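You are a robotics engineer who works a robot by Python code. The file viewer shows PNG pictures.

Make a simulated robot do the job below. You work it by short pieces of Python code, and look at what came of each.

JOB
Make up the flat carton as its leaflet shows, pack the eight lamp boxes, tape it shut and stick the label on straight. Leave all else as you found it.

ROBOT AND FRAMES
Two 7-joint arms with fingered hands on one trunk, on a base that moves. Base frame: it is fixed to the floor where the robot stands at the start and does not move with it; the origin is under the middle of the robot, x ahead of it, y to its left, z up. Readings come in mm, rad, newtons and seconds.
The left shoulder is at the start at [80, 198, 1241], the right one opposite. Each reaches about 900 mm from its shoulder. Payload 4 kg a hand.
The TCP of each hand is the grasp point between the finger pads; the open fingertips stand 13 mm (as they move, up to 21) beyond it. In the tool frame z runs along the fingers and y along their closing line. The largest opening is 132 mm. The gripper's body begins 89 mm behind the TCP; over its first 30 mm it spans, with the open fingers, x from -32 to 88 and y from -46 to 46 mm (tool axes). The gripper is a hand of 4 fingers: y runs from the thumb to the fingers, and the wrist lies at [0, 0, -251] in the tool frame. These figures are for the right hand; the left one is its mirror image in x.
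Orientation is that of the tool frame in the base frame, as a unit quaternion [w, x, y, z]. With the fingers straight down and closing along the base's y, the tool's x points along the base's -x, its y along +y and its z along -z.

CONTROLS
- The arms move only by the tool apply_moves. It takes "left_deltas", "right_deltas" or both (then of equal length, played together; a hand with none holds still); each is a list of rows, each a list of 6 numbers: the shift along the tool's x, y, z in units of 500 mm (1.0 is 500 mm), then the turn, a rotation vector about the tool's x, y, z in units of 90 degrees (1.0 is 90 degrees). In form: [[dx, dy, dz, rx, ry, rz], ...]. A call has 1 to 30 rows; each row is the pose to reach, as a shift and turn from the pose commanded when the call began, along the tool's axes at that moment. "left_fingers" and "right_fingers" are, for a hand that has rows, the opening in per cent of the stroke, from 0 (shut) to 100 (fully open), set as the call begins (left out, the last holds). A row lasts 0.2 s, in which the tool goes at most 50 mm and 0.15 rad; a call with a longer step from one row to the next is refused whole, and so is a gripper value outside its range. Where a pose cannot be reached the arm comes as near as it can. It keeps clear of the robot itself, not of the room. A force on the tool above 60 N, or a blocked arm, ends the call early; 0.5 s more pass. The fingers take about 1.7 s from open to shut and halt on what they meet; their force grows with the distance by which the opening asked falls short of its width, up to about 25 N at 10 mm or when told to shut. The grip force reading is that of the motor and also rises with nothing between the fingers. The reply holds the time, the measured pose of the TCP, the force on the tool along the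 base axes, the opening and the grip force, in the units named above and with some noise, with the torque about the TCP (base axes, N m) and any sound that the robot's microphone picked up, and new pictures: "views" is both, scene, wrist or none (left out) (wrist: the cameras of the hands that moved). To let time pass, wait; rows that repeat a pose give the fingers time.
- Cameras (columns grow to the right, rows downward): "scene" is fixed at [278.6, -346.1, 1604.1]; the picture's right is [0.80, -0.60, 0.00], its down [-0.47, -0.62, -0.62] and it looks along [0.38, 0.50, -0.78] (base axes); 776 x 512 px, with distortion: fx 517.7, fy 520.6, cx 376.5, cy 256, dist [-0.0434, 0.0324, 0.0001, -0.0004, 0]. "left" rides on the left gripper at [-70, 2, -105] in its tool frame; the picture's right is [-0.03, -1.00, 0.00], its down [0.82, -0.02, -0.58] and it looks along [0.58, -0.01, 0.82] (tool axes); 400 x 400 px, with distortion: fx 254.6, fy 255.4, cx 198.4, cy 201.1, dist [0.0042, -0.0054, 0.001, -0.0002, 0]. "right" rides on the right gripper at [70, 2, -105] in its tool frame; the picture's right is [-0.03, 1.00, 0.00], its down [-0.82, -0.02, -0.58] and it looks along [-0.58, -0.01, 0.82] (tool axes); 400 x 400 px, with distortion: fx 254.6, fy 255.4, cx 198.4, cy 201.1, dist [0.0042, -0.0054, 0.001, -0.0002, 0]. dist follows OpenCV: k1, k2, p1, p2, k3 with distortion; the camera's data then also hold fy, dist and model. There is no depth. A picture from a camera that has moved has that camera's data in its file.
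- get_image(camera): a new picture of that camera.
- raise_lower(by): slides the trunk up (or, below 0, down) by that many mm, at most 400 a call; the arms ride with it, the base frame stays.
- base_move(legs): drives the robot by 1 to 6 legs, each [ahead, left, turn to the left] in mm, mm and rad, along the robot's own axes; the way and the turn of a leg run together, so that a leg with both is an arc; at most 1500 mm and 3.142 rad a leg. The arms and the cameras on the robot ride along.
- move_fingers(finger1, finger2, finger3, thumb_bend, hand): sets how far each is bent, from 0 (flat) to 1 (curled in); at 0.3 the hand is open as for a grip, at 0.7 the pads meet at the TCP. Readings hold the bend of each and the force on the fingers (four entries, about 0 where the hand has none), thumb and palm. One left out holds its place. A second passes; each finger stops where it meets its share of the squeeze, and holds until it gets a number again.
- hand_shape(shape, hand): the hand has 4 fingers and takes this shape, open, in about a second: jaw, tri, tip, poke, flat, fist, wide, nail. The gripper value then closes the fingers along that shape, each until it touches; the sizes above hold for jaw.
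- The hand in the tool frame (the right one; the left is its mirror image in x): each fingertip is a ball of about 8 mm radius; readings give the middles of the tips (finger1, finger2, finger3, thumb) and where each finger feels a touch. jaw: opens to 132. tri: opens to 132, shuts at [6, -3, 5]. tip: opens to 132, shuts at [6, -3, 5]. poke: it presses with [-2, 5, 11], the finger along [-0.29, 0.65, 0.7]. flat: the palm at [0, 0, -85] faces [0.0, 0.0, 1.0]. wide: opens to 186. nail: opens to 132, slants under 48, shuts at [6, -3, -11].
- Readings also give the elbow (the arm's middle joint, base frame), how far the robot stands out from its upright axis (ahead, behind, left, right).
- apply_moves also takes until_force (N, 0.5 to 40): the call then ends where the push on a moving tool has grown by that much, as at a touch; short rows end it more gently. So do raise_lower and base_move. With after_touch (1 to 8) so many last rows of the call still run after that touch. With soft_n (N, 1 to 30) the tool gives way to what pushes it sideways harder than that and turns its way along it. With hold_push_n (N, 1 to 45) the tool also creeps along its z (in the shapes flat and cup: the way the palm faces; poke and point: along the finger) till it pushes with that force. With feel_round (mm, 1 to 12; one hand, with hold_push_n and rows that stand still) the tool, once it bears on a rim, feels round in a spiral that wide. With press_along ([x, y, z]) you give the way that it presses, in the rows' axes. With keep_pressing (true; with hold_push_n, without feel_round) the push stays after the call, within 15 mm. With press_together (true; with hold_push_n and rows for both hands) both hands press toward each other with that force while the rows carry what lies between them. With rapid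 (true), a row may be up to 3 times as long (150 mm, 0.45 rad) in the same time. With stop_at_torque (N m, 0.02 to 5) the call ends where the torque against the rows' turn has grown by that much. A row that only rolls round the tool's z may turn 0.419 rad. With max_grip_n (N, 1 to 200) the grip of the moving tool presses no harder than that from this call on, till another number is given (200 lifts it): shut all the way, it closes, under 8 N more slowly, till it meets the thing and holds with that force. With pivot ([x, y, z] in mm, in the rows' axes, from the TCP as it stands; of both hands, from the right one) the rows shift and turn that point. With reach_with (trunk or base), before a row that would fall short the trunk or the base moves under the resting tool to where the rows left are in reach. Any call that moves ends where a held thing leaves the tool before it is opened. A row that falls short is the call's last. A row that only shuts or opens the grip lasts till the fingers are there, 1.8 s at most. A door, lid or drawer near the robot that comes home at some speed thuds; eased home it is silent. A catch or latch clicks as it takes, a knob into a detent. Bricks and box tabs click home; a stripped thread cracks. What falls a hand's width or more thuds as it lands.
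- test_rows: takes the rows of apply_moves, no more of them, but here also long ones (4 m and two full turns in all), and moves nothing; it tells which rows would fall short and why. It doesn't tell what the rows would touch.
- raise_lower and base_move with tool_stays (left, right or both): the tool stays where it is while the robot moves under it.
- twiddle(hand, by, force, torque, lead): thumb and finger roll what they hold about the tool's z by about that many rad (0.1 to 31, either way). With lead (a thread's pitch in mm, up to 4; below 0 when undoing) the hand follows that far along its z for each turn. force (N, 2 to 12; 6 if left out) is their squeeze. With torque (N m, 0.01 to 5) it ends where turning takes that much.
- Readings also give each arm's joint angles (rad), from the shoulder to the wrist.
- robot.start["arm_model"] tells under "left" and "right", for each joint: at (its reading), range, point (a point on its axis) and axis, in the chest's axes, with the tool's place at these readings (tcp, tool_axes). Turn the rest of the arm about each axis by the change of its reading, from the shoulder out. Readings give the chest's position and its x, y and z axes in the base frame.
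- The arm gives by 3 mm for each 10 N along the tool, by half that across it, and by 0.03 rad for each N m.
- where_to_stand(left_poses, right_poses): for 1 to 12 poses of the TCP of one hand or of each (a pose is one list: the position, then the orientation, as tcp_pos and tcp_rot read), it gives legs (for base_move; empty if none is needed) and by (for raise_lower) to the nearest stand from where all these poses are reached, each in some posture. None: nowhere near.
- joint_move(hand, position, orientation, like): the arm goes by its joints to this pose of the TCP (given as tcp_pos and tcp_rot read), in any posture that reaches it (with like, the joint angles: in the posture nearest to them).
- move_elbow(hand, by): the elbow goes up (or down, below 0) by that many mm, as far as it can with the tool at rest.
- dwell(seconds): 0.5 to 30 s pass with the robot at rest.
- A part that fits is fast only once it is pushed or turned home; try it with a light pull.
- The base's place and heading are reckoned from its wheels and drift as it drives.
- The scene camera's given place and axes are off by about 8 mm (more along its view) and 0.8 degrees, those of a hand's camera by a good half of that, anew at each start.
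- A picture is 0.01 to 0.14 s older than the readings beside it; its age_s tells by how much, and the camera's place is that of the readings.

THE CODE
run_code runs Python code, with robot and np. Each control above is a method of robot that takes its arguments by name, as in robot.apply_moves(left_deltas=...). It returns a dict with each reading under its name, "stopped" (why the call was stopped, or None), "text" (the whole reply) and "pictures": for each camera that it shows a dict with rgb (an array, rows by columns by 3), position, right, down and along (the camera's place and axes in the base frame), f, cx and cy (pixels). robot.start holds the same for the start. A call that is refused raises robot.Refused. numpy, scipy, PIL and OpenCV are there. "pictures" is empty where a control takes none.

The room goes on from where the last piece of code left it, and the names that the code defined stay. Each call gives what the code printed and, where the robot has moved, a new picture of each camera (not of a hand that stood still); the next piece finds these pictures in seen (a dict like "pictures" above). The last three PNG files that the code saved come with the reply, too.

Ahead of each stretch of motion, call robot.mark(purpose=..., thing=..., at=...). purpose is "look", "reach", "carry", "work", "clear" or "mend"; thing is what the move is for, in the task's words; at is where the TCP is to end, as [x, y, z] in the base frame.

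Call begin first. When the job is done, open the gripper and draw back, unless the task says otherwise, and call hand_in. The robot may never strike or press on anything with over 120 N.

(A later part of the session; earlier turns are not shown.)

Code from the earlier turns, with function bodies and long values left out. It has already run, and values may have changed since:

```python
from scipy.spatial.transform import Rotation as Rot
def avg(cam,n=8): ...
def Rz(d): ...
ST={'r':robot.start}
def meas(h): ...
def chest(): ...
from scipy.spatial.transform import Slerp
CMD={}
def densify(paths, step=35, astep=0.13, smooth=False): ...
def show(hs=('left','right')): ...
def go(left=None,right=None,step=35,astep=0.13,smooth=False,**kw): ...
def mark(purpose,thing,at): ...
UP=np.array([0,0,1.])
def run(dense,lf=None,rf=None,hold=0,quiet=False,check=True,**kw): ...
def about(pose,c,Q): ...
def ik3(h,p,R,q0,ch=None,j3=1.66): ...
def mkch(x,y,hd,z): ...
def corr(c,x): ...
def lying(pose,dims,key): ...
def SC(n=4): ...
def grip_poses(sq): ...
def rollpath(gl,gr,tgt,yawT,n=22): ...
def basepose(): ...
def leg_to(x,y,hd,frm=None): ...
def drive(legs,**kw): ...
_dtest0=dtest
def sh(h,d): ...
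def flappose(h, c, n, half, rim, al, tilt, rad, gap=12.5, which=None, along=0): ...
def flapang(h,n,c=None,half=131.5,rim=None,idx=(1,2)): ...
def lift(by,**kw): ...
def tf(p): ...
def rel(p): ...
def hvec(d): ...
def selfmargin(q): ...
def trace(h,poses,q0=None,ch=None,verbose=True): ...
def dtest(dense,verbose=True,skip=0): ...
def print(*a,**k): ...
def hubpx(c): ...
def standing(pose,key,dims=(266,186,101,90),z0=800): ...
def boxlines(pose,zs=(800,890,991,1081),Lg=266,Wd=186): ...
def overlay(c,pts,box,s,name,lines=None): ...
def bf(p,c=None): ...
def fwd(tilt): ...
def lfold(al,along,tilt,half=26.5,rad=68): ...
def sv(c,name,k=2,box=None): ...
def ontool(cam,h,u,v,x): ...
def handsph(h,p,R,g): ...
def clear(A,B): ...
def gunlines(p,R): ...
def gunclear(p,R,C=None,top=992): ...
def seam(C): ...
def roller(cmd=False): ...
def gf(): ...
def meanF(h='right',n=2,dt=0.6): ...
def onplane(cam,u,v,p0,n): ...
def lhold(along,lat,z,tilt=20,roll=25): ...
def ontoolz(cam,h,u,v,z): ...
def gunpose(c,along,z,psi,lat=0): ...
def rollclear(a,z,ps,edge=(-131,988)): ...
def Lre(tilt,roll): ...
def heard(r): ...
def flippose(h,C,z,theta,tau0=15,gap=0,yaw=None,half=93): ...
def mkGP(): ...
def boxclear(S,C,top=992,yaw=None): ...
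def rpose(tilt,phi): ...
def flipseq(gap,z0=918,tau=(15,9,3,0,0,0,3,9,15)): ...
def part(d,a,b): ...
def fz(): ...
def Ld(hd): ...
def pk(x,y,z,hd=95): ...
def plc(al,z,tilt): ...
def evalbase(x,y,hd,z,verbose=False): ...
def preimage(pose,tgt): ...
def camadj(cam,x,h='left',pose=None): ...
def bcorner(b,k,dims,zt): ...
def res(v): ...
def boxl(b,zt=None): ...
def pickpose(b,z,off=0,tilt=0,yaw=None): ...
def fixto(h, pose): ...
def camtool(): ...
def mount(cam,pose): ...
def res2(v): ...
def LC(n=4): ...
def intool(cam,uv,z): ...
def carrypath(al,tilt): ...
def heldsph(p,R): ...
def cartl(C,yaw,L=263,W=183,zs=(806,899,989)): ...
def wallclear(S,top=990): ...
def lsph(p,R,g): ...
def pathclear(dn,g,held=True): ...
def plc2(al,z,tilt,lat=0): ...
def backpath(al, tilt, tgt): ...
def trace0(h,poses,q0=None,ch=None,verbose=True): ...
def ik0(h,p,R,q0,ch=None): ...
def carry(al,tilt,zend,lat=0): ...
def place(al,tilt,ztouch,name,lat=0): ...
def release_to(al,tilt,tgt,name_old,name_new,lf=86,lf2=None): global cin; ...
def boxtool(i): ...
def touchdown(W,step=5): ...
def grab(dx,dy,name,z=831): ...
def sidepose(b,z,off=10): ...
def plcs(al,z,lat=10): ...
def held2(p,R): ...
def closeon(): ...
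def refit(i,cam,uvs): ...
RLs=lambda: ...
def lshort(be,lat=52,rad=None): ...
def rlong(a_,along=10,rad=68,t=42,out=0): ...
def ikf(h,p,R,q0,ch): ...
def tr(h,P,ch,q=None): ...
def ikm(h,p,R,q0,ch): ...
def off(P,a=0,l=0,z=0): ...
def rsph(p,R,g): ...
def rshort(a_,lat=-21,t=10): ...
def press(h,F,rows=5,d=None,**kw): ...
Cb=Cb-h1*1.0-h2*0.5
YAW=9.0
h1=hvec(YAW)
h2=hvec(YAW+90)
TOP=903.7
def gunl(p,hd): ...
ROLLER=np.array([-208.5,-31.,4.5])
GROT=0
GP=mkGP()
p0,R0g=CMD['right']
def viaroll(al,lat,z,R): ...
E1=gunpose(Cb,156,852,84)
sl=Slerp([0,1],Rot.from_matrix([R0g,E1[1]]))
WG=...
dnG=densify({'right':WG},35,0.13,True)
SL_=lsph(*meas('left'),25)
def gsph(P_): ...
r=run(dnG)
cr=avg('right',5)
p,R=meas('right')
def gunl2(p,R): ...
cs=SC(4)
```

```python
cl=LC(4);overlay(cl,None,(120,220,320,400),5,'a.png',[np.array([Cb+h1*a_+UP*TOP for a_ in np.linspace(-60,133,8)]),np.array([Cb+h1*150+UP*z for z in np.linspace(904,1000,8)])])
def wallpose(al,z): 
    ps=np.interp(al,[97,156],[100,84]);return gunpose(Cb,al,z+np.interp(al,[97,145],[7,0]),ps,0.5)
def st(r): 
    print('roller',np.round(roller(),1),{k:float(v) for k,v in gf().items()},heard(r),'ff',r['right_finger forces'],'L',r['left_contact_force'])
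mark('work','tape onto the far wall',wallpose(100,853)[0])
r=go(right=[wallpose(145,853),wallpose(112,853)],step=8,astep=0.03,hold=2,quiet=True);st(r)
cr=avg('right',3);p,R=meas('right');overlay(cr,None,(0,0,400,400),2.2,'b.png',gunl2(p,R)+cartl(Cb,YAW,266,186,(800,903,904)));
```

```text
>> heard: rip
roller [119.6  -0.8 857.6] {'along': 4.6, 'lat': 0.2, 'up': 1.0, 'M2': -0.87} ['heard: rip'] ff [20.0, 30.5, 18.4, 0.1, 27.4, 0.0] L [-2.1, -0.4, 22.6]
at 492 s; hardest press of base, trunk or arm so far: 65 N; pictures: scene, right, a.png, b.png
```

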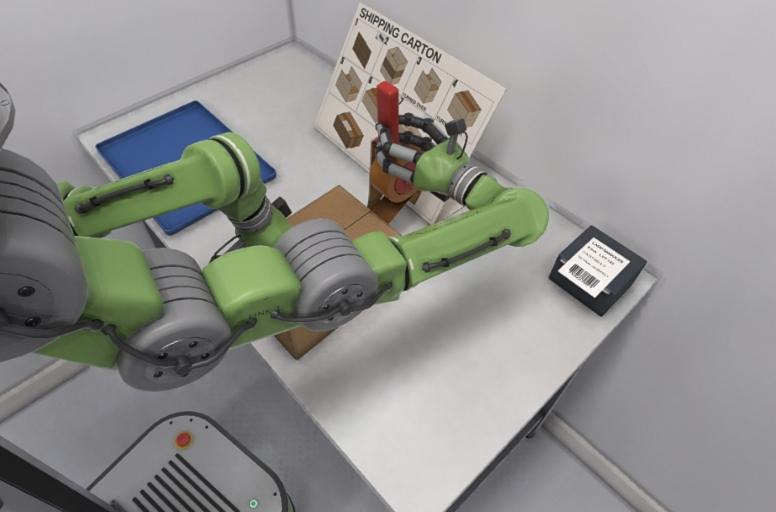

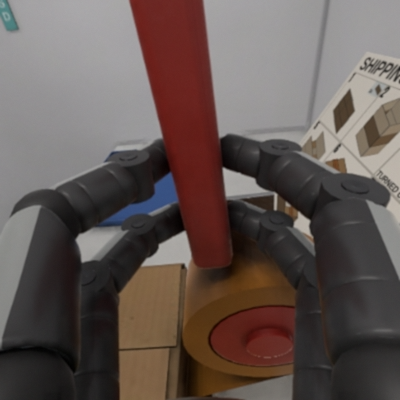

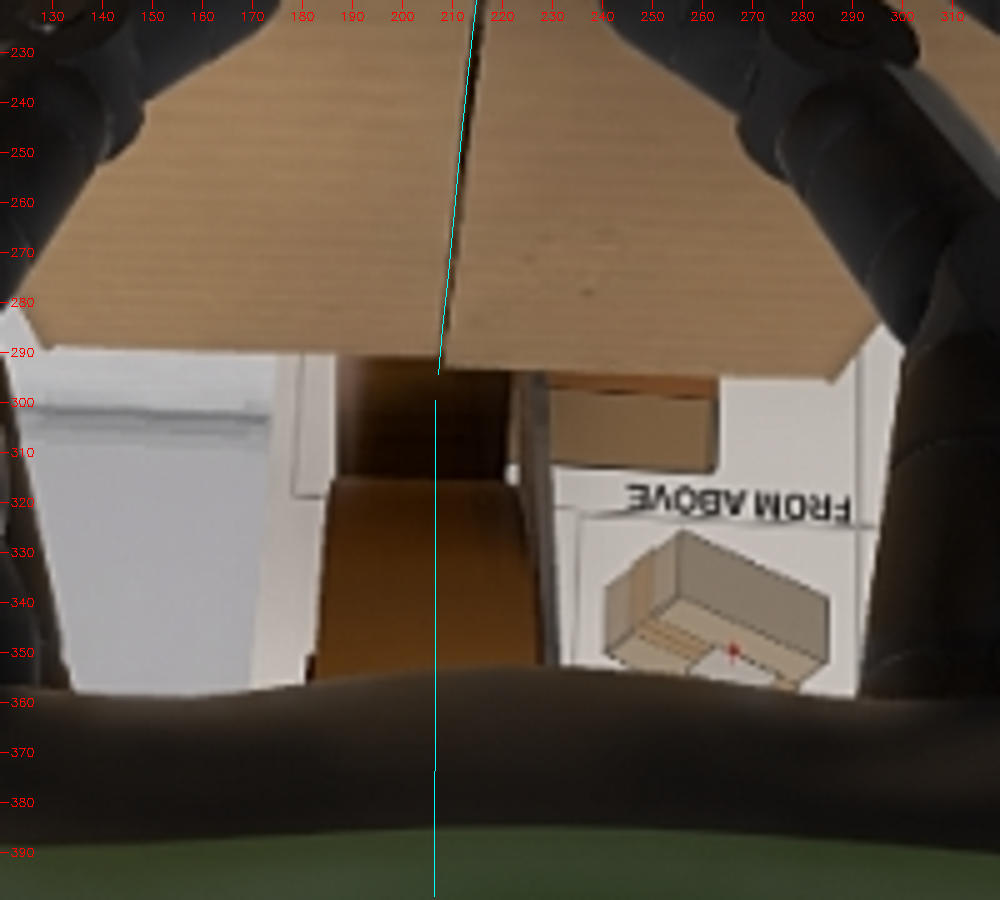

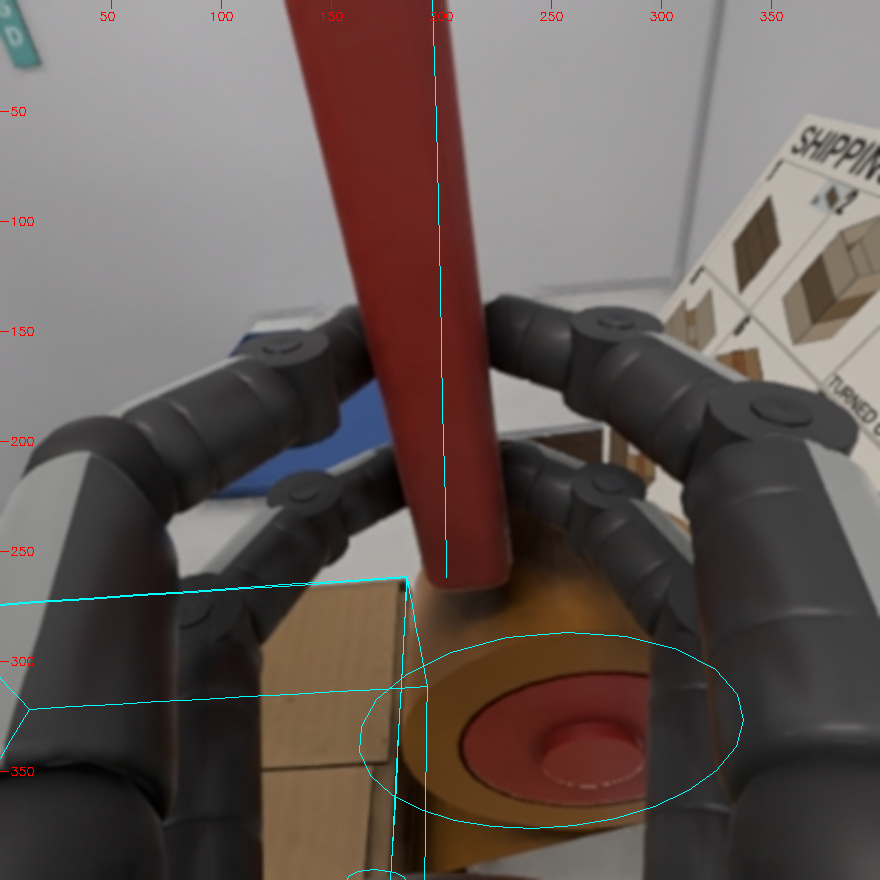

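```python
def wallpose(al,z): 
    ps=np.interp(al,[97,156],[100,84]);return gunpose(Cb,al,z+np.interp(al,[97,145],[7,0]),ps,2.5)
r=go(right=[wallpose(102,855),wallpose(101,872)],step=6,astep=0.03,quiet=True);st(r)
if 4.5<gf()['along']<9:
    r=go(right=[wallpose(101,891)],step=6,astep=0.03,hold=1,quiet=True);st(r)
cr=avg('right',3);p,R=meas('right');overlay(cr,None,(0,0,400,400),2.2,'b.png',gunl2(p,R)+cartl(Cb,YAW,266,186,(800,903,904)));
```

```text
>> heard: rip
roller [109.4   1.7 876.9] {'along': 6.2, 'lat': -0.5, 'up': -0.4, 'M2': -1.16} ['heard: rip'] ff [20.1, 32.3, 16.9, 0.0, 29.8, 0.0] L [-3.9, 0.6, 21.6]
>> heard: rip
roller [110.1   1.9 896.4] {'along': 6.1, 'lat': 0.1, 'up': -0.4, 'M2': -1.17} ['heard: rip'] ff [20.6, 32.1, 16.5, 0.0, 30.5, 0.0] L [-2.1, 2.6, 21.8]
at 496 s; hardest press of base, trunk or arm so far: 65 N; pictures: scene, right, b.png
```

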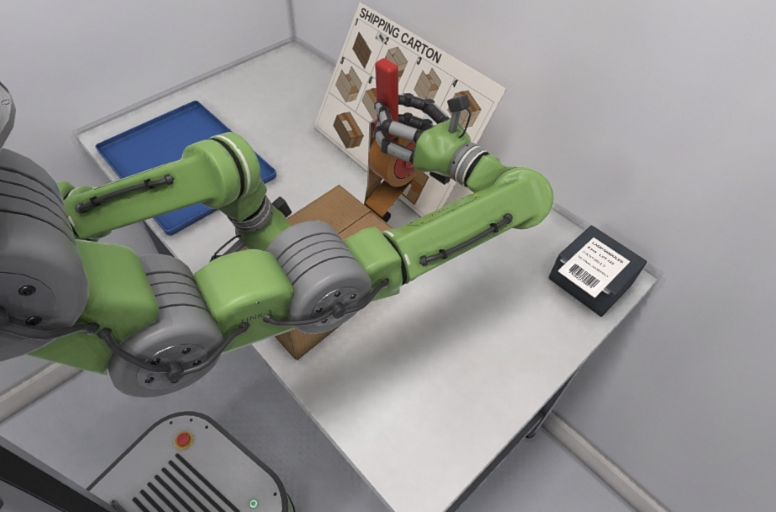

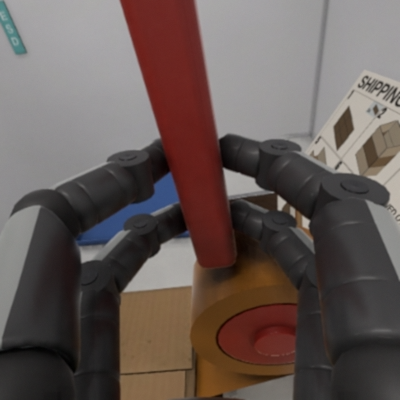

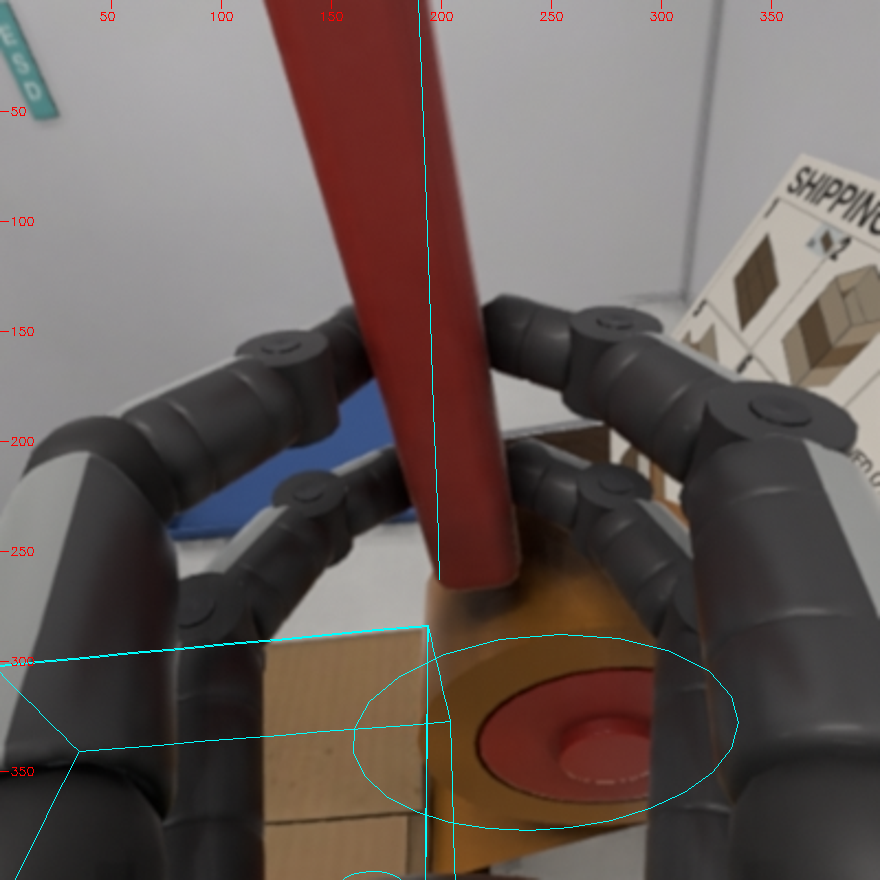

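```python
mark('work','tape over the far edge',gunpose(Cb,116,926,84,1.5)[0])
r=go(right=[wallpose(130,892),wallpose(153,893),gunpose(Cb,154,915,84,2),gunpose(Cb,142,930,84,2),gunpose(Cb,116,927,84,1.5)],step=12,astep=0.06,smooth=True,quiet=True);st(r)
cr=avg('right',4);p,R=meas('right');overlay(cr,None,(0,0,400,400),2.2,'b.png',gunl2(p,R)+cartl(Cb,YAW,266,186,(800,903,904)));
cl=LC(4);overlay(cl,[Cb+h1*roller()[0]+h2*l_+UP*roller()[2] for l_ in(-25,0,25)],(120,220,320,400),5,'a.png',[np.array([Cb+h1*a_+UP*TOP for a_ in np.linspace(-60,133,8)])])
cs=SC(4);overlay(cs,None,(280,80,520,320),4,'c.png');
```

```text
roller [114.2   1.4 925.2] {'along': -0.2, 'lat': 0.4, 'up': -0.2, 'M2': 0.1} [] ff [24.0, 21.8, 23.1, 0.0, 23.3, 0.0] L [-0.4, 2.9, 20.4]
at 499 s; hardest press of base, trunk or arm so far: 65 N; pictures: scene, right, b.png, a.png, c.png
```

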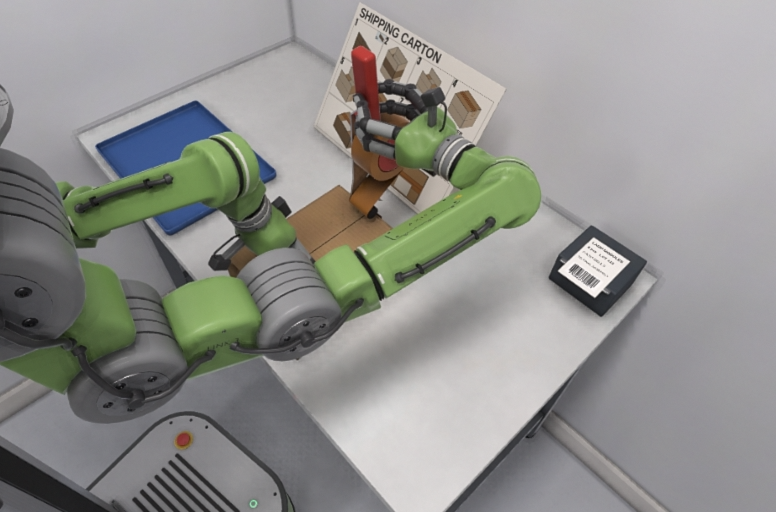

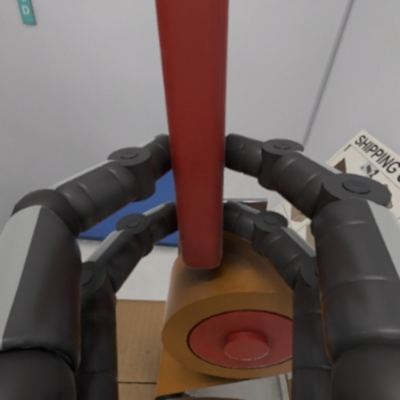

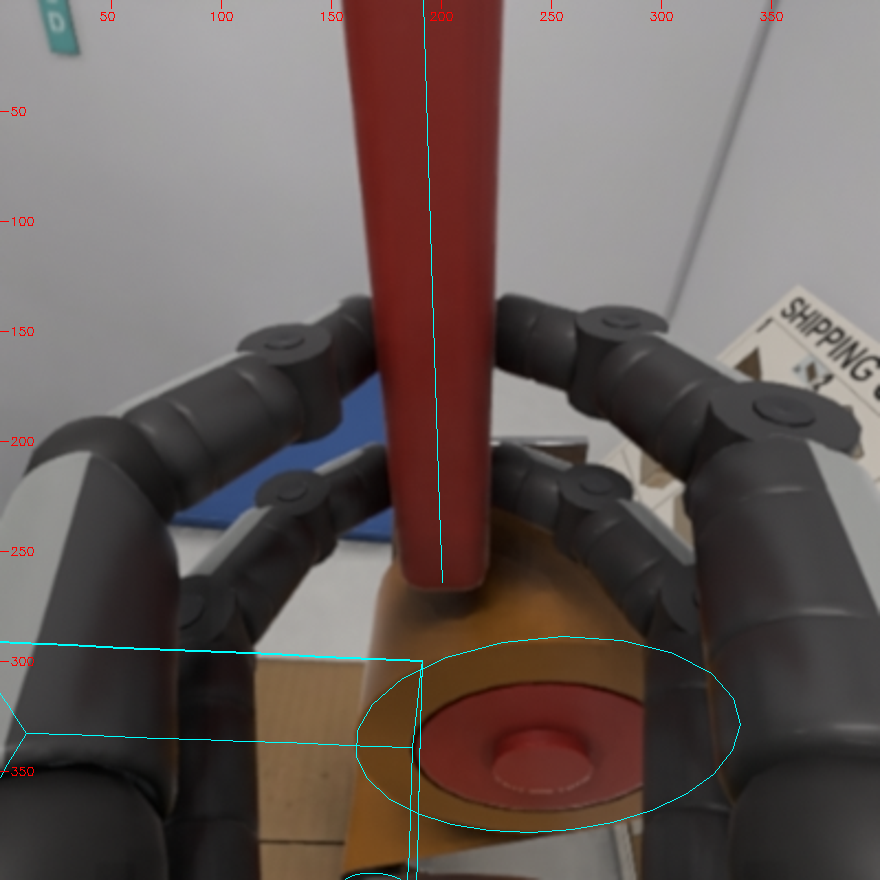

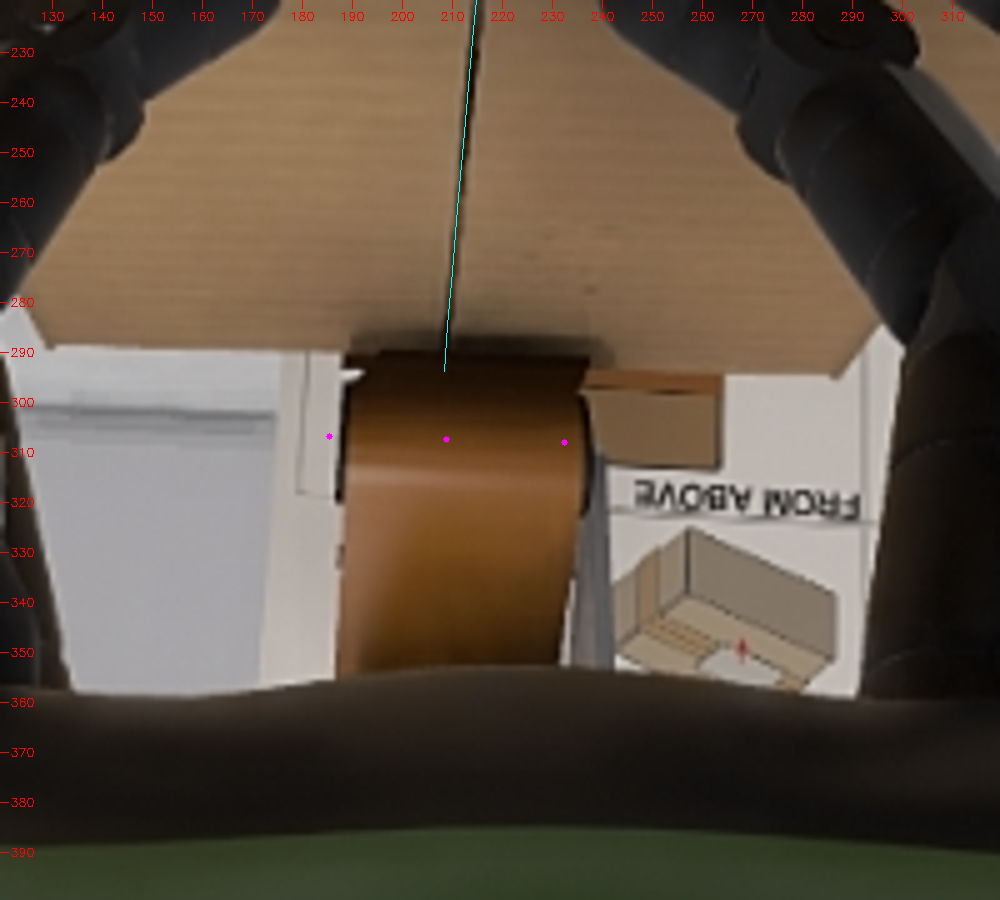

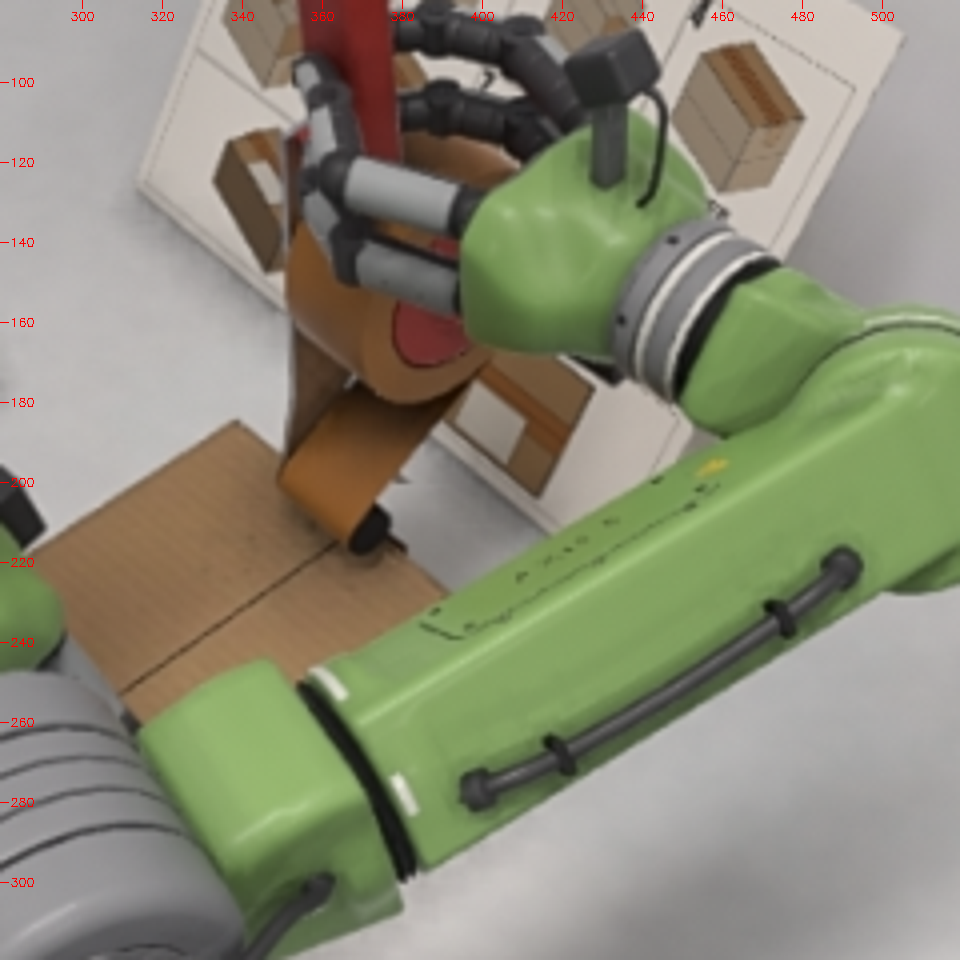

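```python
def toprun(W,F=7,step=10,lead=0,hold=0,**kw):
    # W: list of (along,psi,lat); heights follow the push
    R0_=CMD['right'][1];p0_=meas('right')[0];CMD['right']=(p0_,R0_);z0=roller(True)[2]
    dn=densify({'right':[gunpose(Cb,a_,z0,ps,l_) for a_,ps,l_ in W]},step,0.04,False)
    dn['right']=[CMD['right']]*lead+dn['right']
    assert len(dn['right'])+hold<=30
    r=run(dn,hold=hold,quiet=True,hold_push_n=F,press_along=[float(x) for x in R0_.T@-UP],**kw)
    if r['ok']: CMD['right']=(meas('right')[0],dn['right'][-1][1])
    st(r);return r
mark('work','tape along the top seam',gunpose(Cb,18,916,84)[0])
r=toprun([(114,84,-1)],lead=0,hold=5)
if gf()['up']>4.5 and roller()[2]<920:
    r=toprun([(18,84,-1)],hold=1)
show(('left',))
cl=LC(4);overlay(cl,None,(100,180,320,400),4.5,'a.png',[np.array([Cb+h1*a_+UP*TOP for a_ in np.linspace(-60,133,8)])])
cs=SC(4);overlay(cs,None,(240,80,480,320),4,'c.png');
```

```text
>> heard: rip
roller [114.9   0.  913.7] {'along': 1.0, 'lat': 1.0, 'up': 10.3, 'M2': 0.18} ['heard: rip'] ff [25.1, 23.3, 23.8, 0.0, 23.7, 0.0] L [2.0, 2.2, 20.6]
>> heard: rip
roller [ 20.8  -1.  914.2] {'along': 1.5, 'lat': -0.0, 'up': 7.5, 'M2': 0.02} ['heard: rip'] ff [24.1, 23.5, 22.3, 0.0, 24.4, 0.0] L [-0.7, 1.4, 21.2]
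left p [469.9 169.3 924.5] err [1.2 2.5 2.3] z [ 26.   3. -97.] x [95. 15. 26.] F [-0.7, 1.4, 21.2] M [-0.05, 0.39, 0.09] open 35.8 ff [11.1, 0.0, 0.0, 0.1, 10.2, 0.1] q [-0.87, -0.36, 1.32, 0.96, 0.56, -2.11, -0.18]
t 503.2 stopped None
at 503 s; hardest press of base, trunk or arm so far: 65 N; pictures: scene, right, a.png, c.png
```

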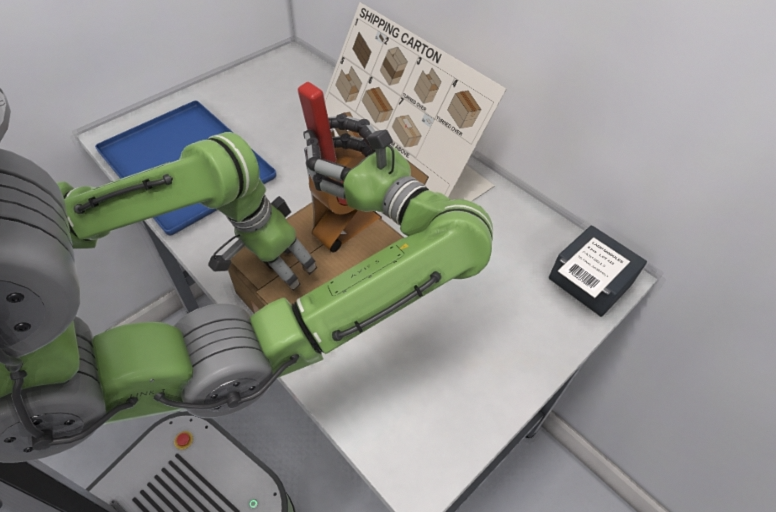

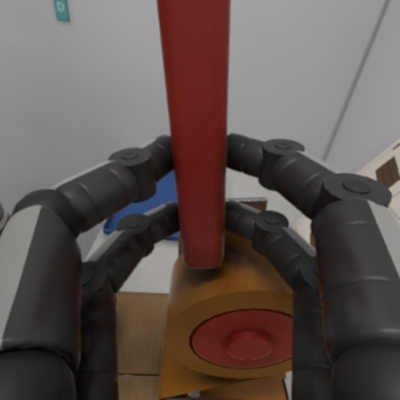

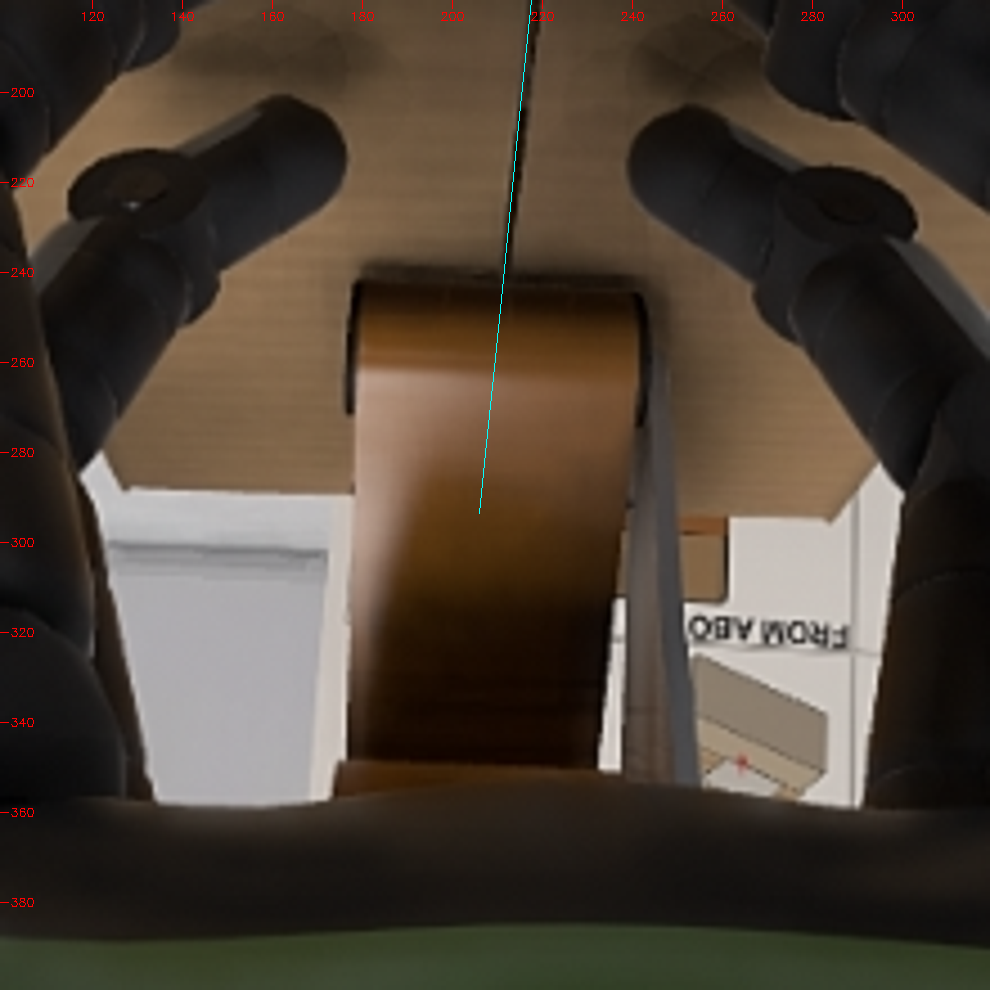

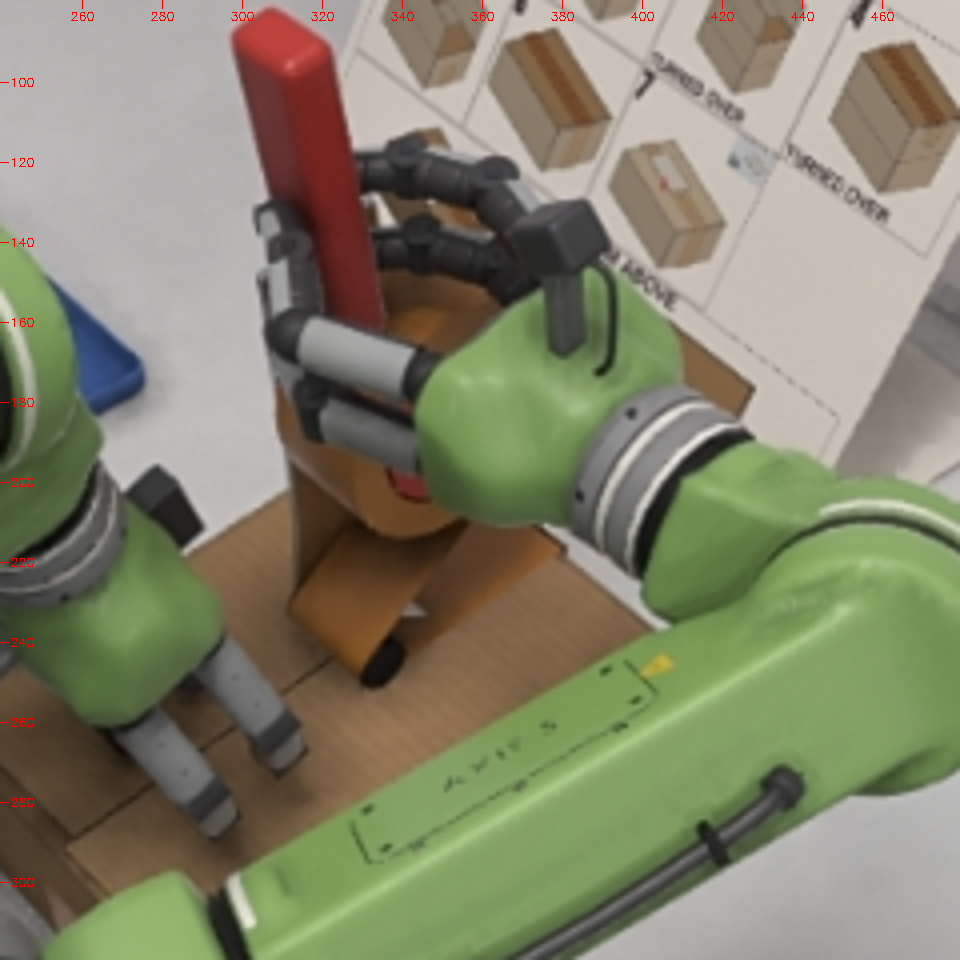

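```python
ch0=chest();qR0=np.array(ST['r']['right_joint angles']);qL0=np.array(ST['r']['left_joint angles'])
def chain(h,P,q,chs):
    Q=[];E=[]
    for (p,R),ch in zip(P,chs):
        q,e=ikm(h,p,R,q,ch);Q.append(q);E.append(e)
    return np.array(Q),np.array(E)
def summ(h,Q,E,P,chs):
    d=[np.linalg.norm((p-R[:,2]*251)-(ch[0]+ch[1]@np.array([80,198*(1 if h=='left' else -1),0]))) for (p,R),ch in zip(P,chs)]
    return '%s e%.0f j1 %.2f..%.2f j5 %.2f j6 %.2f j7 %.2f..%.2f m %.2f(%d) j4max %.2f reach %.0f'%(h[0],E.max(),Q[:,0].min(),Q[:,0].max(),Q[:,4].max(),Q[:,5].min(),Q[:,6].min(),Q[:,6].max(),min(selfmargin(x) for x in Q),np.argmin([selfmargin(x) for x in Q]),Q[:,3].max(),max(d))
LH=lhold(-30,66,917,20,25)
for stB in [(-200,110,18,1324),(-200,120,10,1324),(-180,130,10,1324),(-180,110,10,1324),(-200,140,3,1324),(-170,150,3,1324),(-200,120,10,1284),(-220,130,8,1284)]:
    chB=mkch(*stB);mid=mkch(*(np.array(stB)+[53,158.6,18,1324])/2)
    P=[gunpose(Cb,18,914,74),gunpose(Cb,15,914,63)]+[gunpose(Cb,15,914,63)]*2+[gunpose(Cb,-60,914,60),gunpose(Cb,-118,914,55),gunpose(Cb,-152,925,38),gunpose(Cb,-150,890,22),gunpose(Cb,-128,848,21)]
    chs=[ch0]*2+[mid]+[chB]*6
    Q,E=chain('right',P,qR0,chs);a=summ('right',Q,E,P,chs)
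    P2=[LH]*3;chs2=[ch0,mid,chB];Q2,E2=chain('left',P2,qL0,chs2)
    print(stB,a,'|',summ('left',Q2,E2,P2,chs2))
```

```text
(-200, 110, 18, 1324) r e0 j1 0.35..0.53 j5 2.66 j6 -2.52 j7 -0.30..0.95 m 0.05(1) j4max 1.46 reach 623 | l e0 j1 -0.41..-0.29 j5 0.86 j6 -1.76 j7 -1.03..-0.66 m 0.52(0) j4max 1.26 reach 621
(-200, 120, 10, 1324) r e0 j1 0.20..0.53 j5 2.66 j6 -2.49 j7 -0.30..0.95 m 0.05(1) j4max 1.68 reach 645 | l e0 j1 -0.41..-0.16 j5 0.86 j6 -1.76 j7 -0.95..-0.66 m 0.52(0) j4max 1.26 reach 593
(-180, 130, 10, 1324) r e0 j1 0.22..0.53 j5 2.66 j6 -2.53 j7 -0.29..0.95 m 0.05(1) j4max 1.46 reach 627 | l e0 j1 -0.41..-0.18 j5 0.86 j6 -1.76 j7 -0.90..-0.66 m 0.52(0) j4max 1.26 reach 574
(-180, 110, 10, 1324) r e0 j1 0.18..0.53 j5 2.66 j6 -2.49 j7 -0.37..0.95 m 0.05(1) j4max 1.48 reach 626 | l e0 j1 -0.41..-0.14 j5 0.87 j6 -1.76 j7 -0.93..-0.66 m 0.52(0) j4max 1.26 reach 574
(-200, 140, 3, 1324) r e111 j1 0.09..0.53 j5 2.68 j6 -2.86 j7 -1.04..0.95 m 0.05(1) j4max 1.28 reach 667 | l e0 j1 -0.41..-0.06 j5 0.85 j6 -1.76 j7 -0.89..-0.66 m 0.52(0) j4max 1.26 reach 569
(-170, 150, 3, 1324) r e0 j1 0.11..0.53 j5 2.66 j6 -2.56 j7 -0.25..0.95 m 0.05(1) j4max 1.52 reach 639 | l e0 j1 -0.41..-0.08 j5 0.85 j6 -1.76 j7 -0.83..-0.66 m 0.52(0) j4max 1.26 reach 541
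(-200, 120, 10, 1284) r e0 j1 0.20..0.53 j5 2.66 j6 -2.49 j7 -0.21..0.95 m 0.05(1) j4max 1.53 reach 633 | l e0 j1 -0.41..-0.16 j5 0.88 j6 -1.76 j7 -0.87..-0.66 m 0.52(0) j4max 1.26 reach 582
(-220, 130, 8, 1284) r e125 j1 0.17..0.53 j5 2.70 j6 -2.86 j7 -0.84..0.95 m 0.05(1) j4max 1.28 reach 659 | l e0 j1 -0.41..-0.14 j5 0.87 j6 -1.76 j7 -0.89..-0.66 m 0.52(0) j4max 1.26 reach 594
at 503 s; hardest press of base, trunk or arm so far: 65 N; pictures: none, as the robot has not moved
```

```python
stB=(-172,112,15,1324);chB=mkch(*stB);mid=mkch(*(np.array(stB)+[53,158.6,18,1324])/2)
q=tr('right',[gunpose(Cb,20,914,75),gunpose(Cb,20,914,67)],ch0);q=tr('right',[gunpose(Cb,20,914,67)],mid,q)
q=tr('right',[gunpose(Cb,20,914,67),gunpose(Cb,-60,914,62),gunpose(Cb,-118,914,57),gunpose(Cb,-152,925,40),gunpose(Cb,-150,890,24),gunpose(Cb,-128,890,21),gunpose(Cb,-128,848,21),gunpose(Cb,-260,880,30)],chB,q)
pL=meas('left')[0];RL_=CMD['left'][1];CMD['left']=(pL,RL_);LH=lhold(-30,66,923,20,25);slL=Slerp([0,1],Rot.from_matrix([RL_,LH[1]]))
rz=roller(True);print(rz)
WL=[(pL+UP*26,RL_),(pL+UP*36+h2*42+h1*6,slL(0.45).as_matrix()),(LH[0]+UP*16+h2*4-h1*10,slL(0.95).as_matrix()),LH]
WR=[CMD['right'],gunpose(Cb,rz[0],rz[2],83,rz[1]),gunpose(Cb,rz[0],rz[2],74,rz[1]),gunpose(Cb,rz[0],rz[2]-1,67,rz[1])]
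dn=densify({'left':WL,'right':WR},22,0.1,True)
for i,(Pl,Pr) in enumerate(zip(dn['left'],dn['right'])):
    g=max(9,25-i*5);S=lsph(*Pl,g);print(np.round(bf(Pl[0],Cb)),np.round(bf(Pr[0]+Pr[1]@ROLLER,Cb),1),clear(S,gsph(Pr))[0],boxclear(S,Cb,904))
print([clear(lsph(*lhold(-30,66,916,20,25),9),gsph(gunpose(Cb,a_,915,ps)))[0] for a_,ps in [(20,67),(-20,64),(-60,62),(-118,57)]],dtest(dn))
```

```text
right [  -4.   -5. 1123.] q [  48  -35  111  111  258 -240   96] e 0 m 0.23 elb [ 272.  -18. 1069.] wr [ 570.  -69. 1123.]
right [ -33.   -5. 1118.] q [  51  -46  112  121  262 -245   86] e 0 m 0.12 elb [ 245.  -15. 1062.] wr [ 542.  -73. 1118.]
right [ -33.   -5. 1118.] q [  38    6   88   86  245 -228   65] e 0 m 0.64 elb [ 237.  -46. 1086.] wr [ 542.  -73. 1118.]
right [ -33.   -5. 1118.] q [  29   76   34   45  233 -218   35] e 0 m 1.35 elb [ 238.  -66. 1160.] wr [ 542.  -73. 1118.]
right [-131.   -5. 1113.] q [  32   21   64   95  242 -223   55] e 0 m 0.80 elb [ 141.  -70. 1077.] wr [ 445.  -88. 1113.]
right [-206.   -5. 1106.] q [  36   -8   74  123  248 -229   58] e 0 m 0.50 elb [  72.  -70. 1046.] wr [ 371. -100. 1106.]
right [-292.   -4. 1083.] q [  43  -37   74  151  258 -240   36] e 0 m 0.21 elb [ -11.  -64. 1024.] wr [ 286. -114. 1083.]
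right [-328.   -5. 1003.] q [  46  -43   60  149  259 -250   -7] e 0 m 0.15 elb [ -50.  -57. 1012.] wr [ 251. -119. 1003.]
right [-312.   -5.  994.] q [  45  -36   56  143  255 -246  -18] e 0 m 0.22 elb [ -35.  -60. 1010.] wr [ 267. -117.  994.]
right [-312.   -5.  952.] q [  45  -31   49  133  251 -246  -31] e 0 m 0.27 elb [ -31.  -61. 1005.] wr [ 267. -117.  952.]
right [-425.   -5. 1011.] q [  61 -115  136  119  277 -286    5] e 4 m -0.61 elb [-123.  -30. 1099.] wr [ 154. -131. 1011.]
[ 18.6  -1.  914.3]
[-66.  -5. 948.] [ 18.6  -1.  914.3] 32.0 24
[-65.   5. 956.] [ 19.3  -1.  914.3] 43.1 30
[-61.  31. 960.] [ 18.9  -1.  914.3] 53.1 33
[-53.  52. 959.] [ 22.8  -1.  914.1] 45.2 32
[-35.  70. 954.] [ 21.3  -1.  914.1] 28.3 26
[-22.  74. 947.] [ 19.3  -1.  914.5] 21.5 18
[-15.  71. 933.] [ 18.6  -1.  913.3] 15.6 4
SELF CLEARANCE right -0.11
[np.float64(16.9), np.float64(14.3), np.float64(9.9), np.float64(30.4)] False
at 503 s; hardest press of base, trunk or arm so far: 65 N; pictures: scene
```

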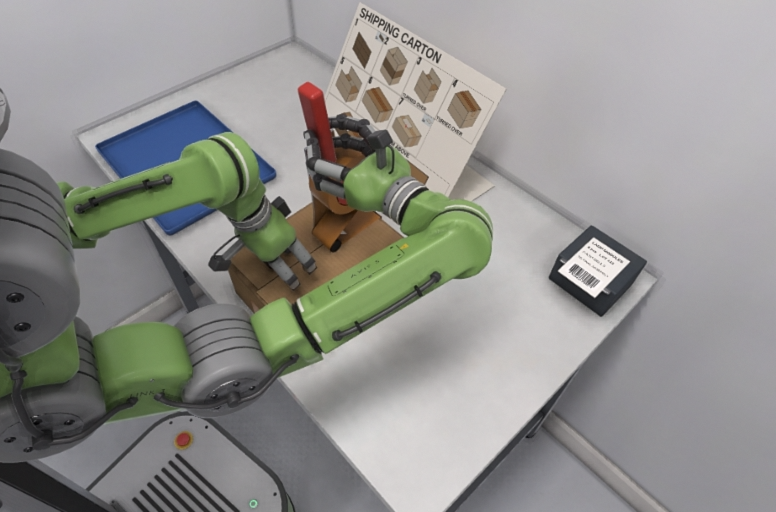

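```python
print(ST['r']['right_joint angles'])
WR=[CMD['right'],CMD['right'],gunpose(Cb,rz[0],rz[2],77,rz[1]),gunpose(Cb,rz[0],rz[2]-1,71.5,rz[1])]
dn=densify({'left':WL,'right':WR},22,0.1,True)
print(_dtest0(dn),trace('right',dn['right'][-1:],verbose=True))
mark('reach','left flap, to steady the carton',LH[0])
r=run(dn,lf=2,check=False);st(r)
```

```text
[0.463, -0.237, 1.091, 0.99, 2.543, -2.368, 1.058]
right q [  50  -61  165   62  255 -246   72] err 0 0.00 m -0.03 elbow [ 255.  -16. 1131.] wrist [ 557.  -72. 1121.] wloc [ 407. -375. -202.]
True (array([ 0.5, -0.6,  1.6,  0.6,  2.6, -2.5,  0.7]), -0.03, 0.0)
left p [508.6 254.2 924.7] err [-0.1  2.  -8.1] z [ 40. -34. -85.] x [91. 29. 31.] F [-2.7, 0.6, 7.4] M [-0.02, 0.2, -0.02] open 2.3 ff [0.0, 0.0, 0.0, 0.1, 8.3, 0.1] q [-0.41, -0.57, 1.23, 1.25, 0.84, -1.74, -0.68]
right p [ 516.6  176.7 1120.9] err [-0.7  0.2  0. ] z [-16.  99.  -0.] x [-32.  -5.  95.] F [-1.7, 0.3, 3.0] M [0.0, -0.02, 0.0] open 17.8 ff [24.1, 23.7, 22.2, 0.1, 24.9, 0.0] q [0.5, -0.41, 1.12, 1.16, 2.61, -2.44, 0.92]
t 505.2 stopped None
roller [ 19.5  -0.7 913.6] {'along': -1.6, 'lat': 0.6, 'up': 7.3, 'M2': -0.02} [] ff [24.1, 23.7, 22.2, 0.1, 24.9, 0.0] L [-2.7, 0.6, 7.4]
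at 505 s; hardest press of base, trunk or arm so far: 65 N; pictures: scene, right, left
```

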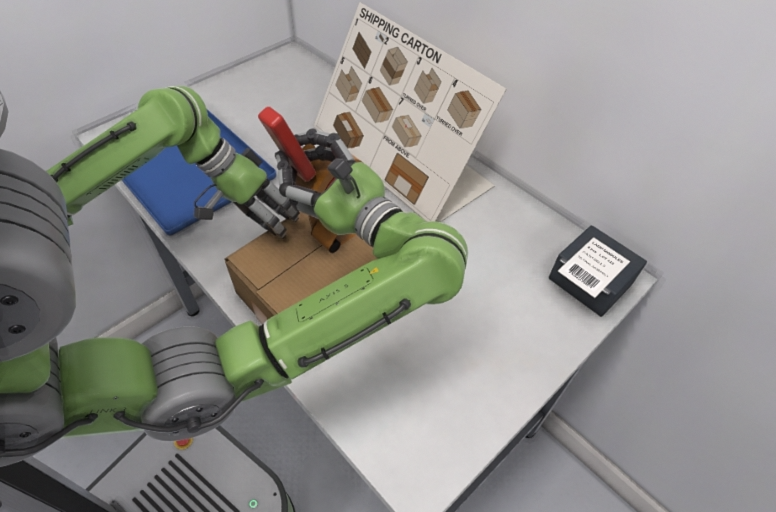

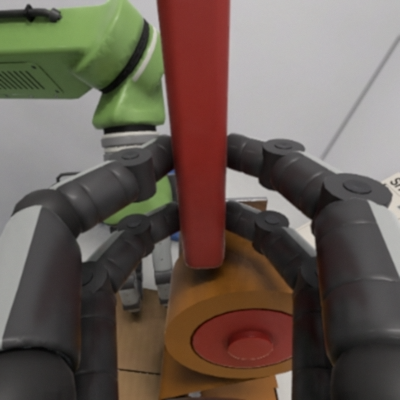

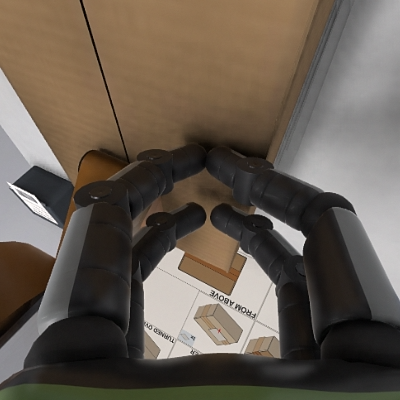

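```python
keepR={h:CMD[h][1] for h in CMD}
mark('work','tape along the top seam',meas('right')[0])
r=drive([leg_to(-165,112,15)],tool_stays='both');show();st(r)
cl=LC(4);overlay(cl,None,(0,0,400,400),2.2,'a.png',cartl(Cb,YAW,266,186,(800,903,904))+[np.array([Cb+h1*a_+UP*TOP for a_ in np.linspace(-133,133,12)])])
cr=avg('right',4);overlay(cr,None,(0,0,400,400),2.2,'b.png',gunl2(*meas('right'))+cartl(Cb,YAW,266,186,(800,903,904))+[np.array([Cb+h1*a_+UP*TOP for a_ in np.linspace(-133,133,12)])]);
```

```text
base -164 112 14.9 [-164.0, 111.0, 0.254] None [735.0, 275.0, 279.0, 421.0]
left p [509.  252.1 927.4] err [0. 0. 0.] z [ 40. -34. -85.] x [90. 29. 31.] F [0.5, -1.3, 9.3] M [-0.07, 0.18, 0.0] open 3.2 ff [0.0, 0.1, 0.0, 0.0, 9.8, 0.0] q [-0.23, 0.43, 0.72, 0.55, 0.83, -1.53, -0.94]
right p [ 516.9  174.8 1120.9] err [0. 0. 0.] z [-15.  99.   0.] x [-32.  -5.  94.] F [-1.7, 0.9, 5.5] M [0.01, -0.04, 0.03] open 17.8 ff [24.3, 24.0, 21.7, 0.1, 25.1, 0.0] q [0.29, 0.78, 0.38, 0.36, 2.32, -2.17, 0.38]
t 510.4 stopped None
roller [ 20.2  -2.9 913.7] {'along': -1.5, 'lat': 1.2, 'up': 9.8, 'M2': -0.04} [] ff [24.3, 24.0, 21.7, 0.1, 25.1, 0.0] L [0.5, -1.3, 9.3]
at 510 s; hardest press of base, trunk or arm so far: 65 N; pictures: scene, a.png, b.png
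```

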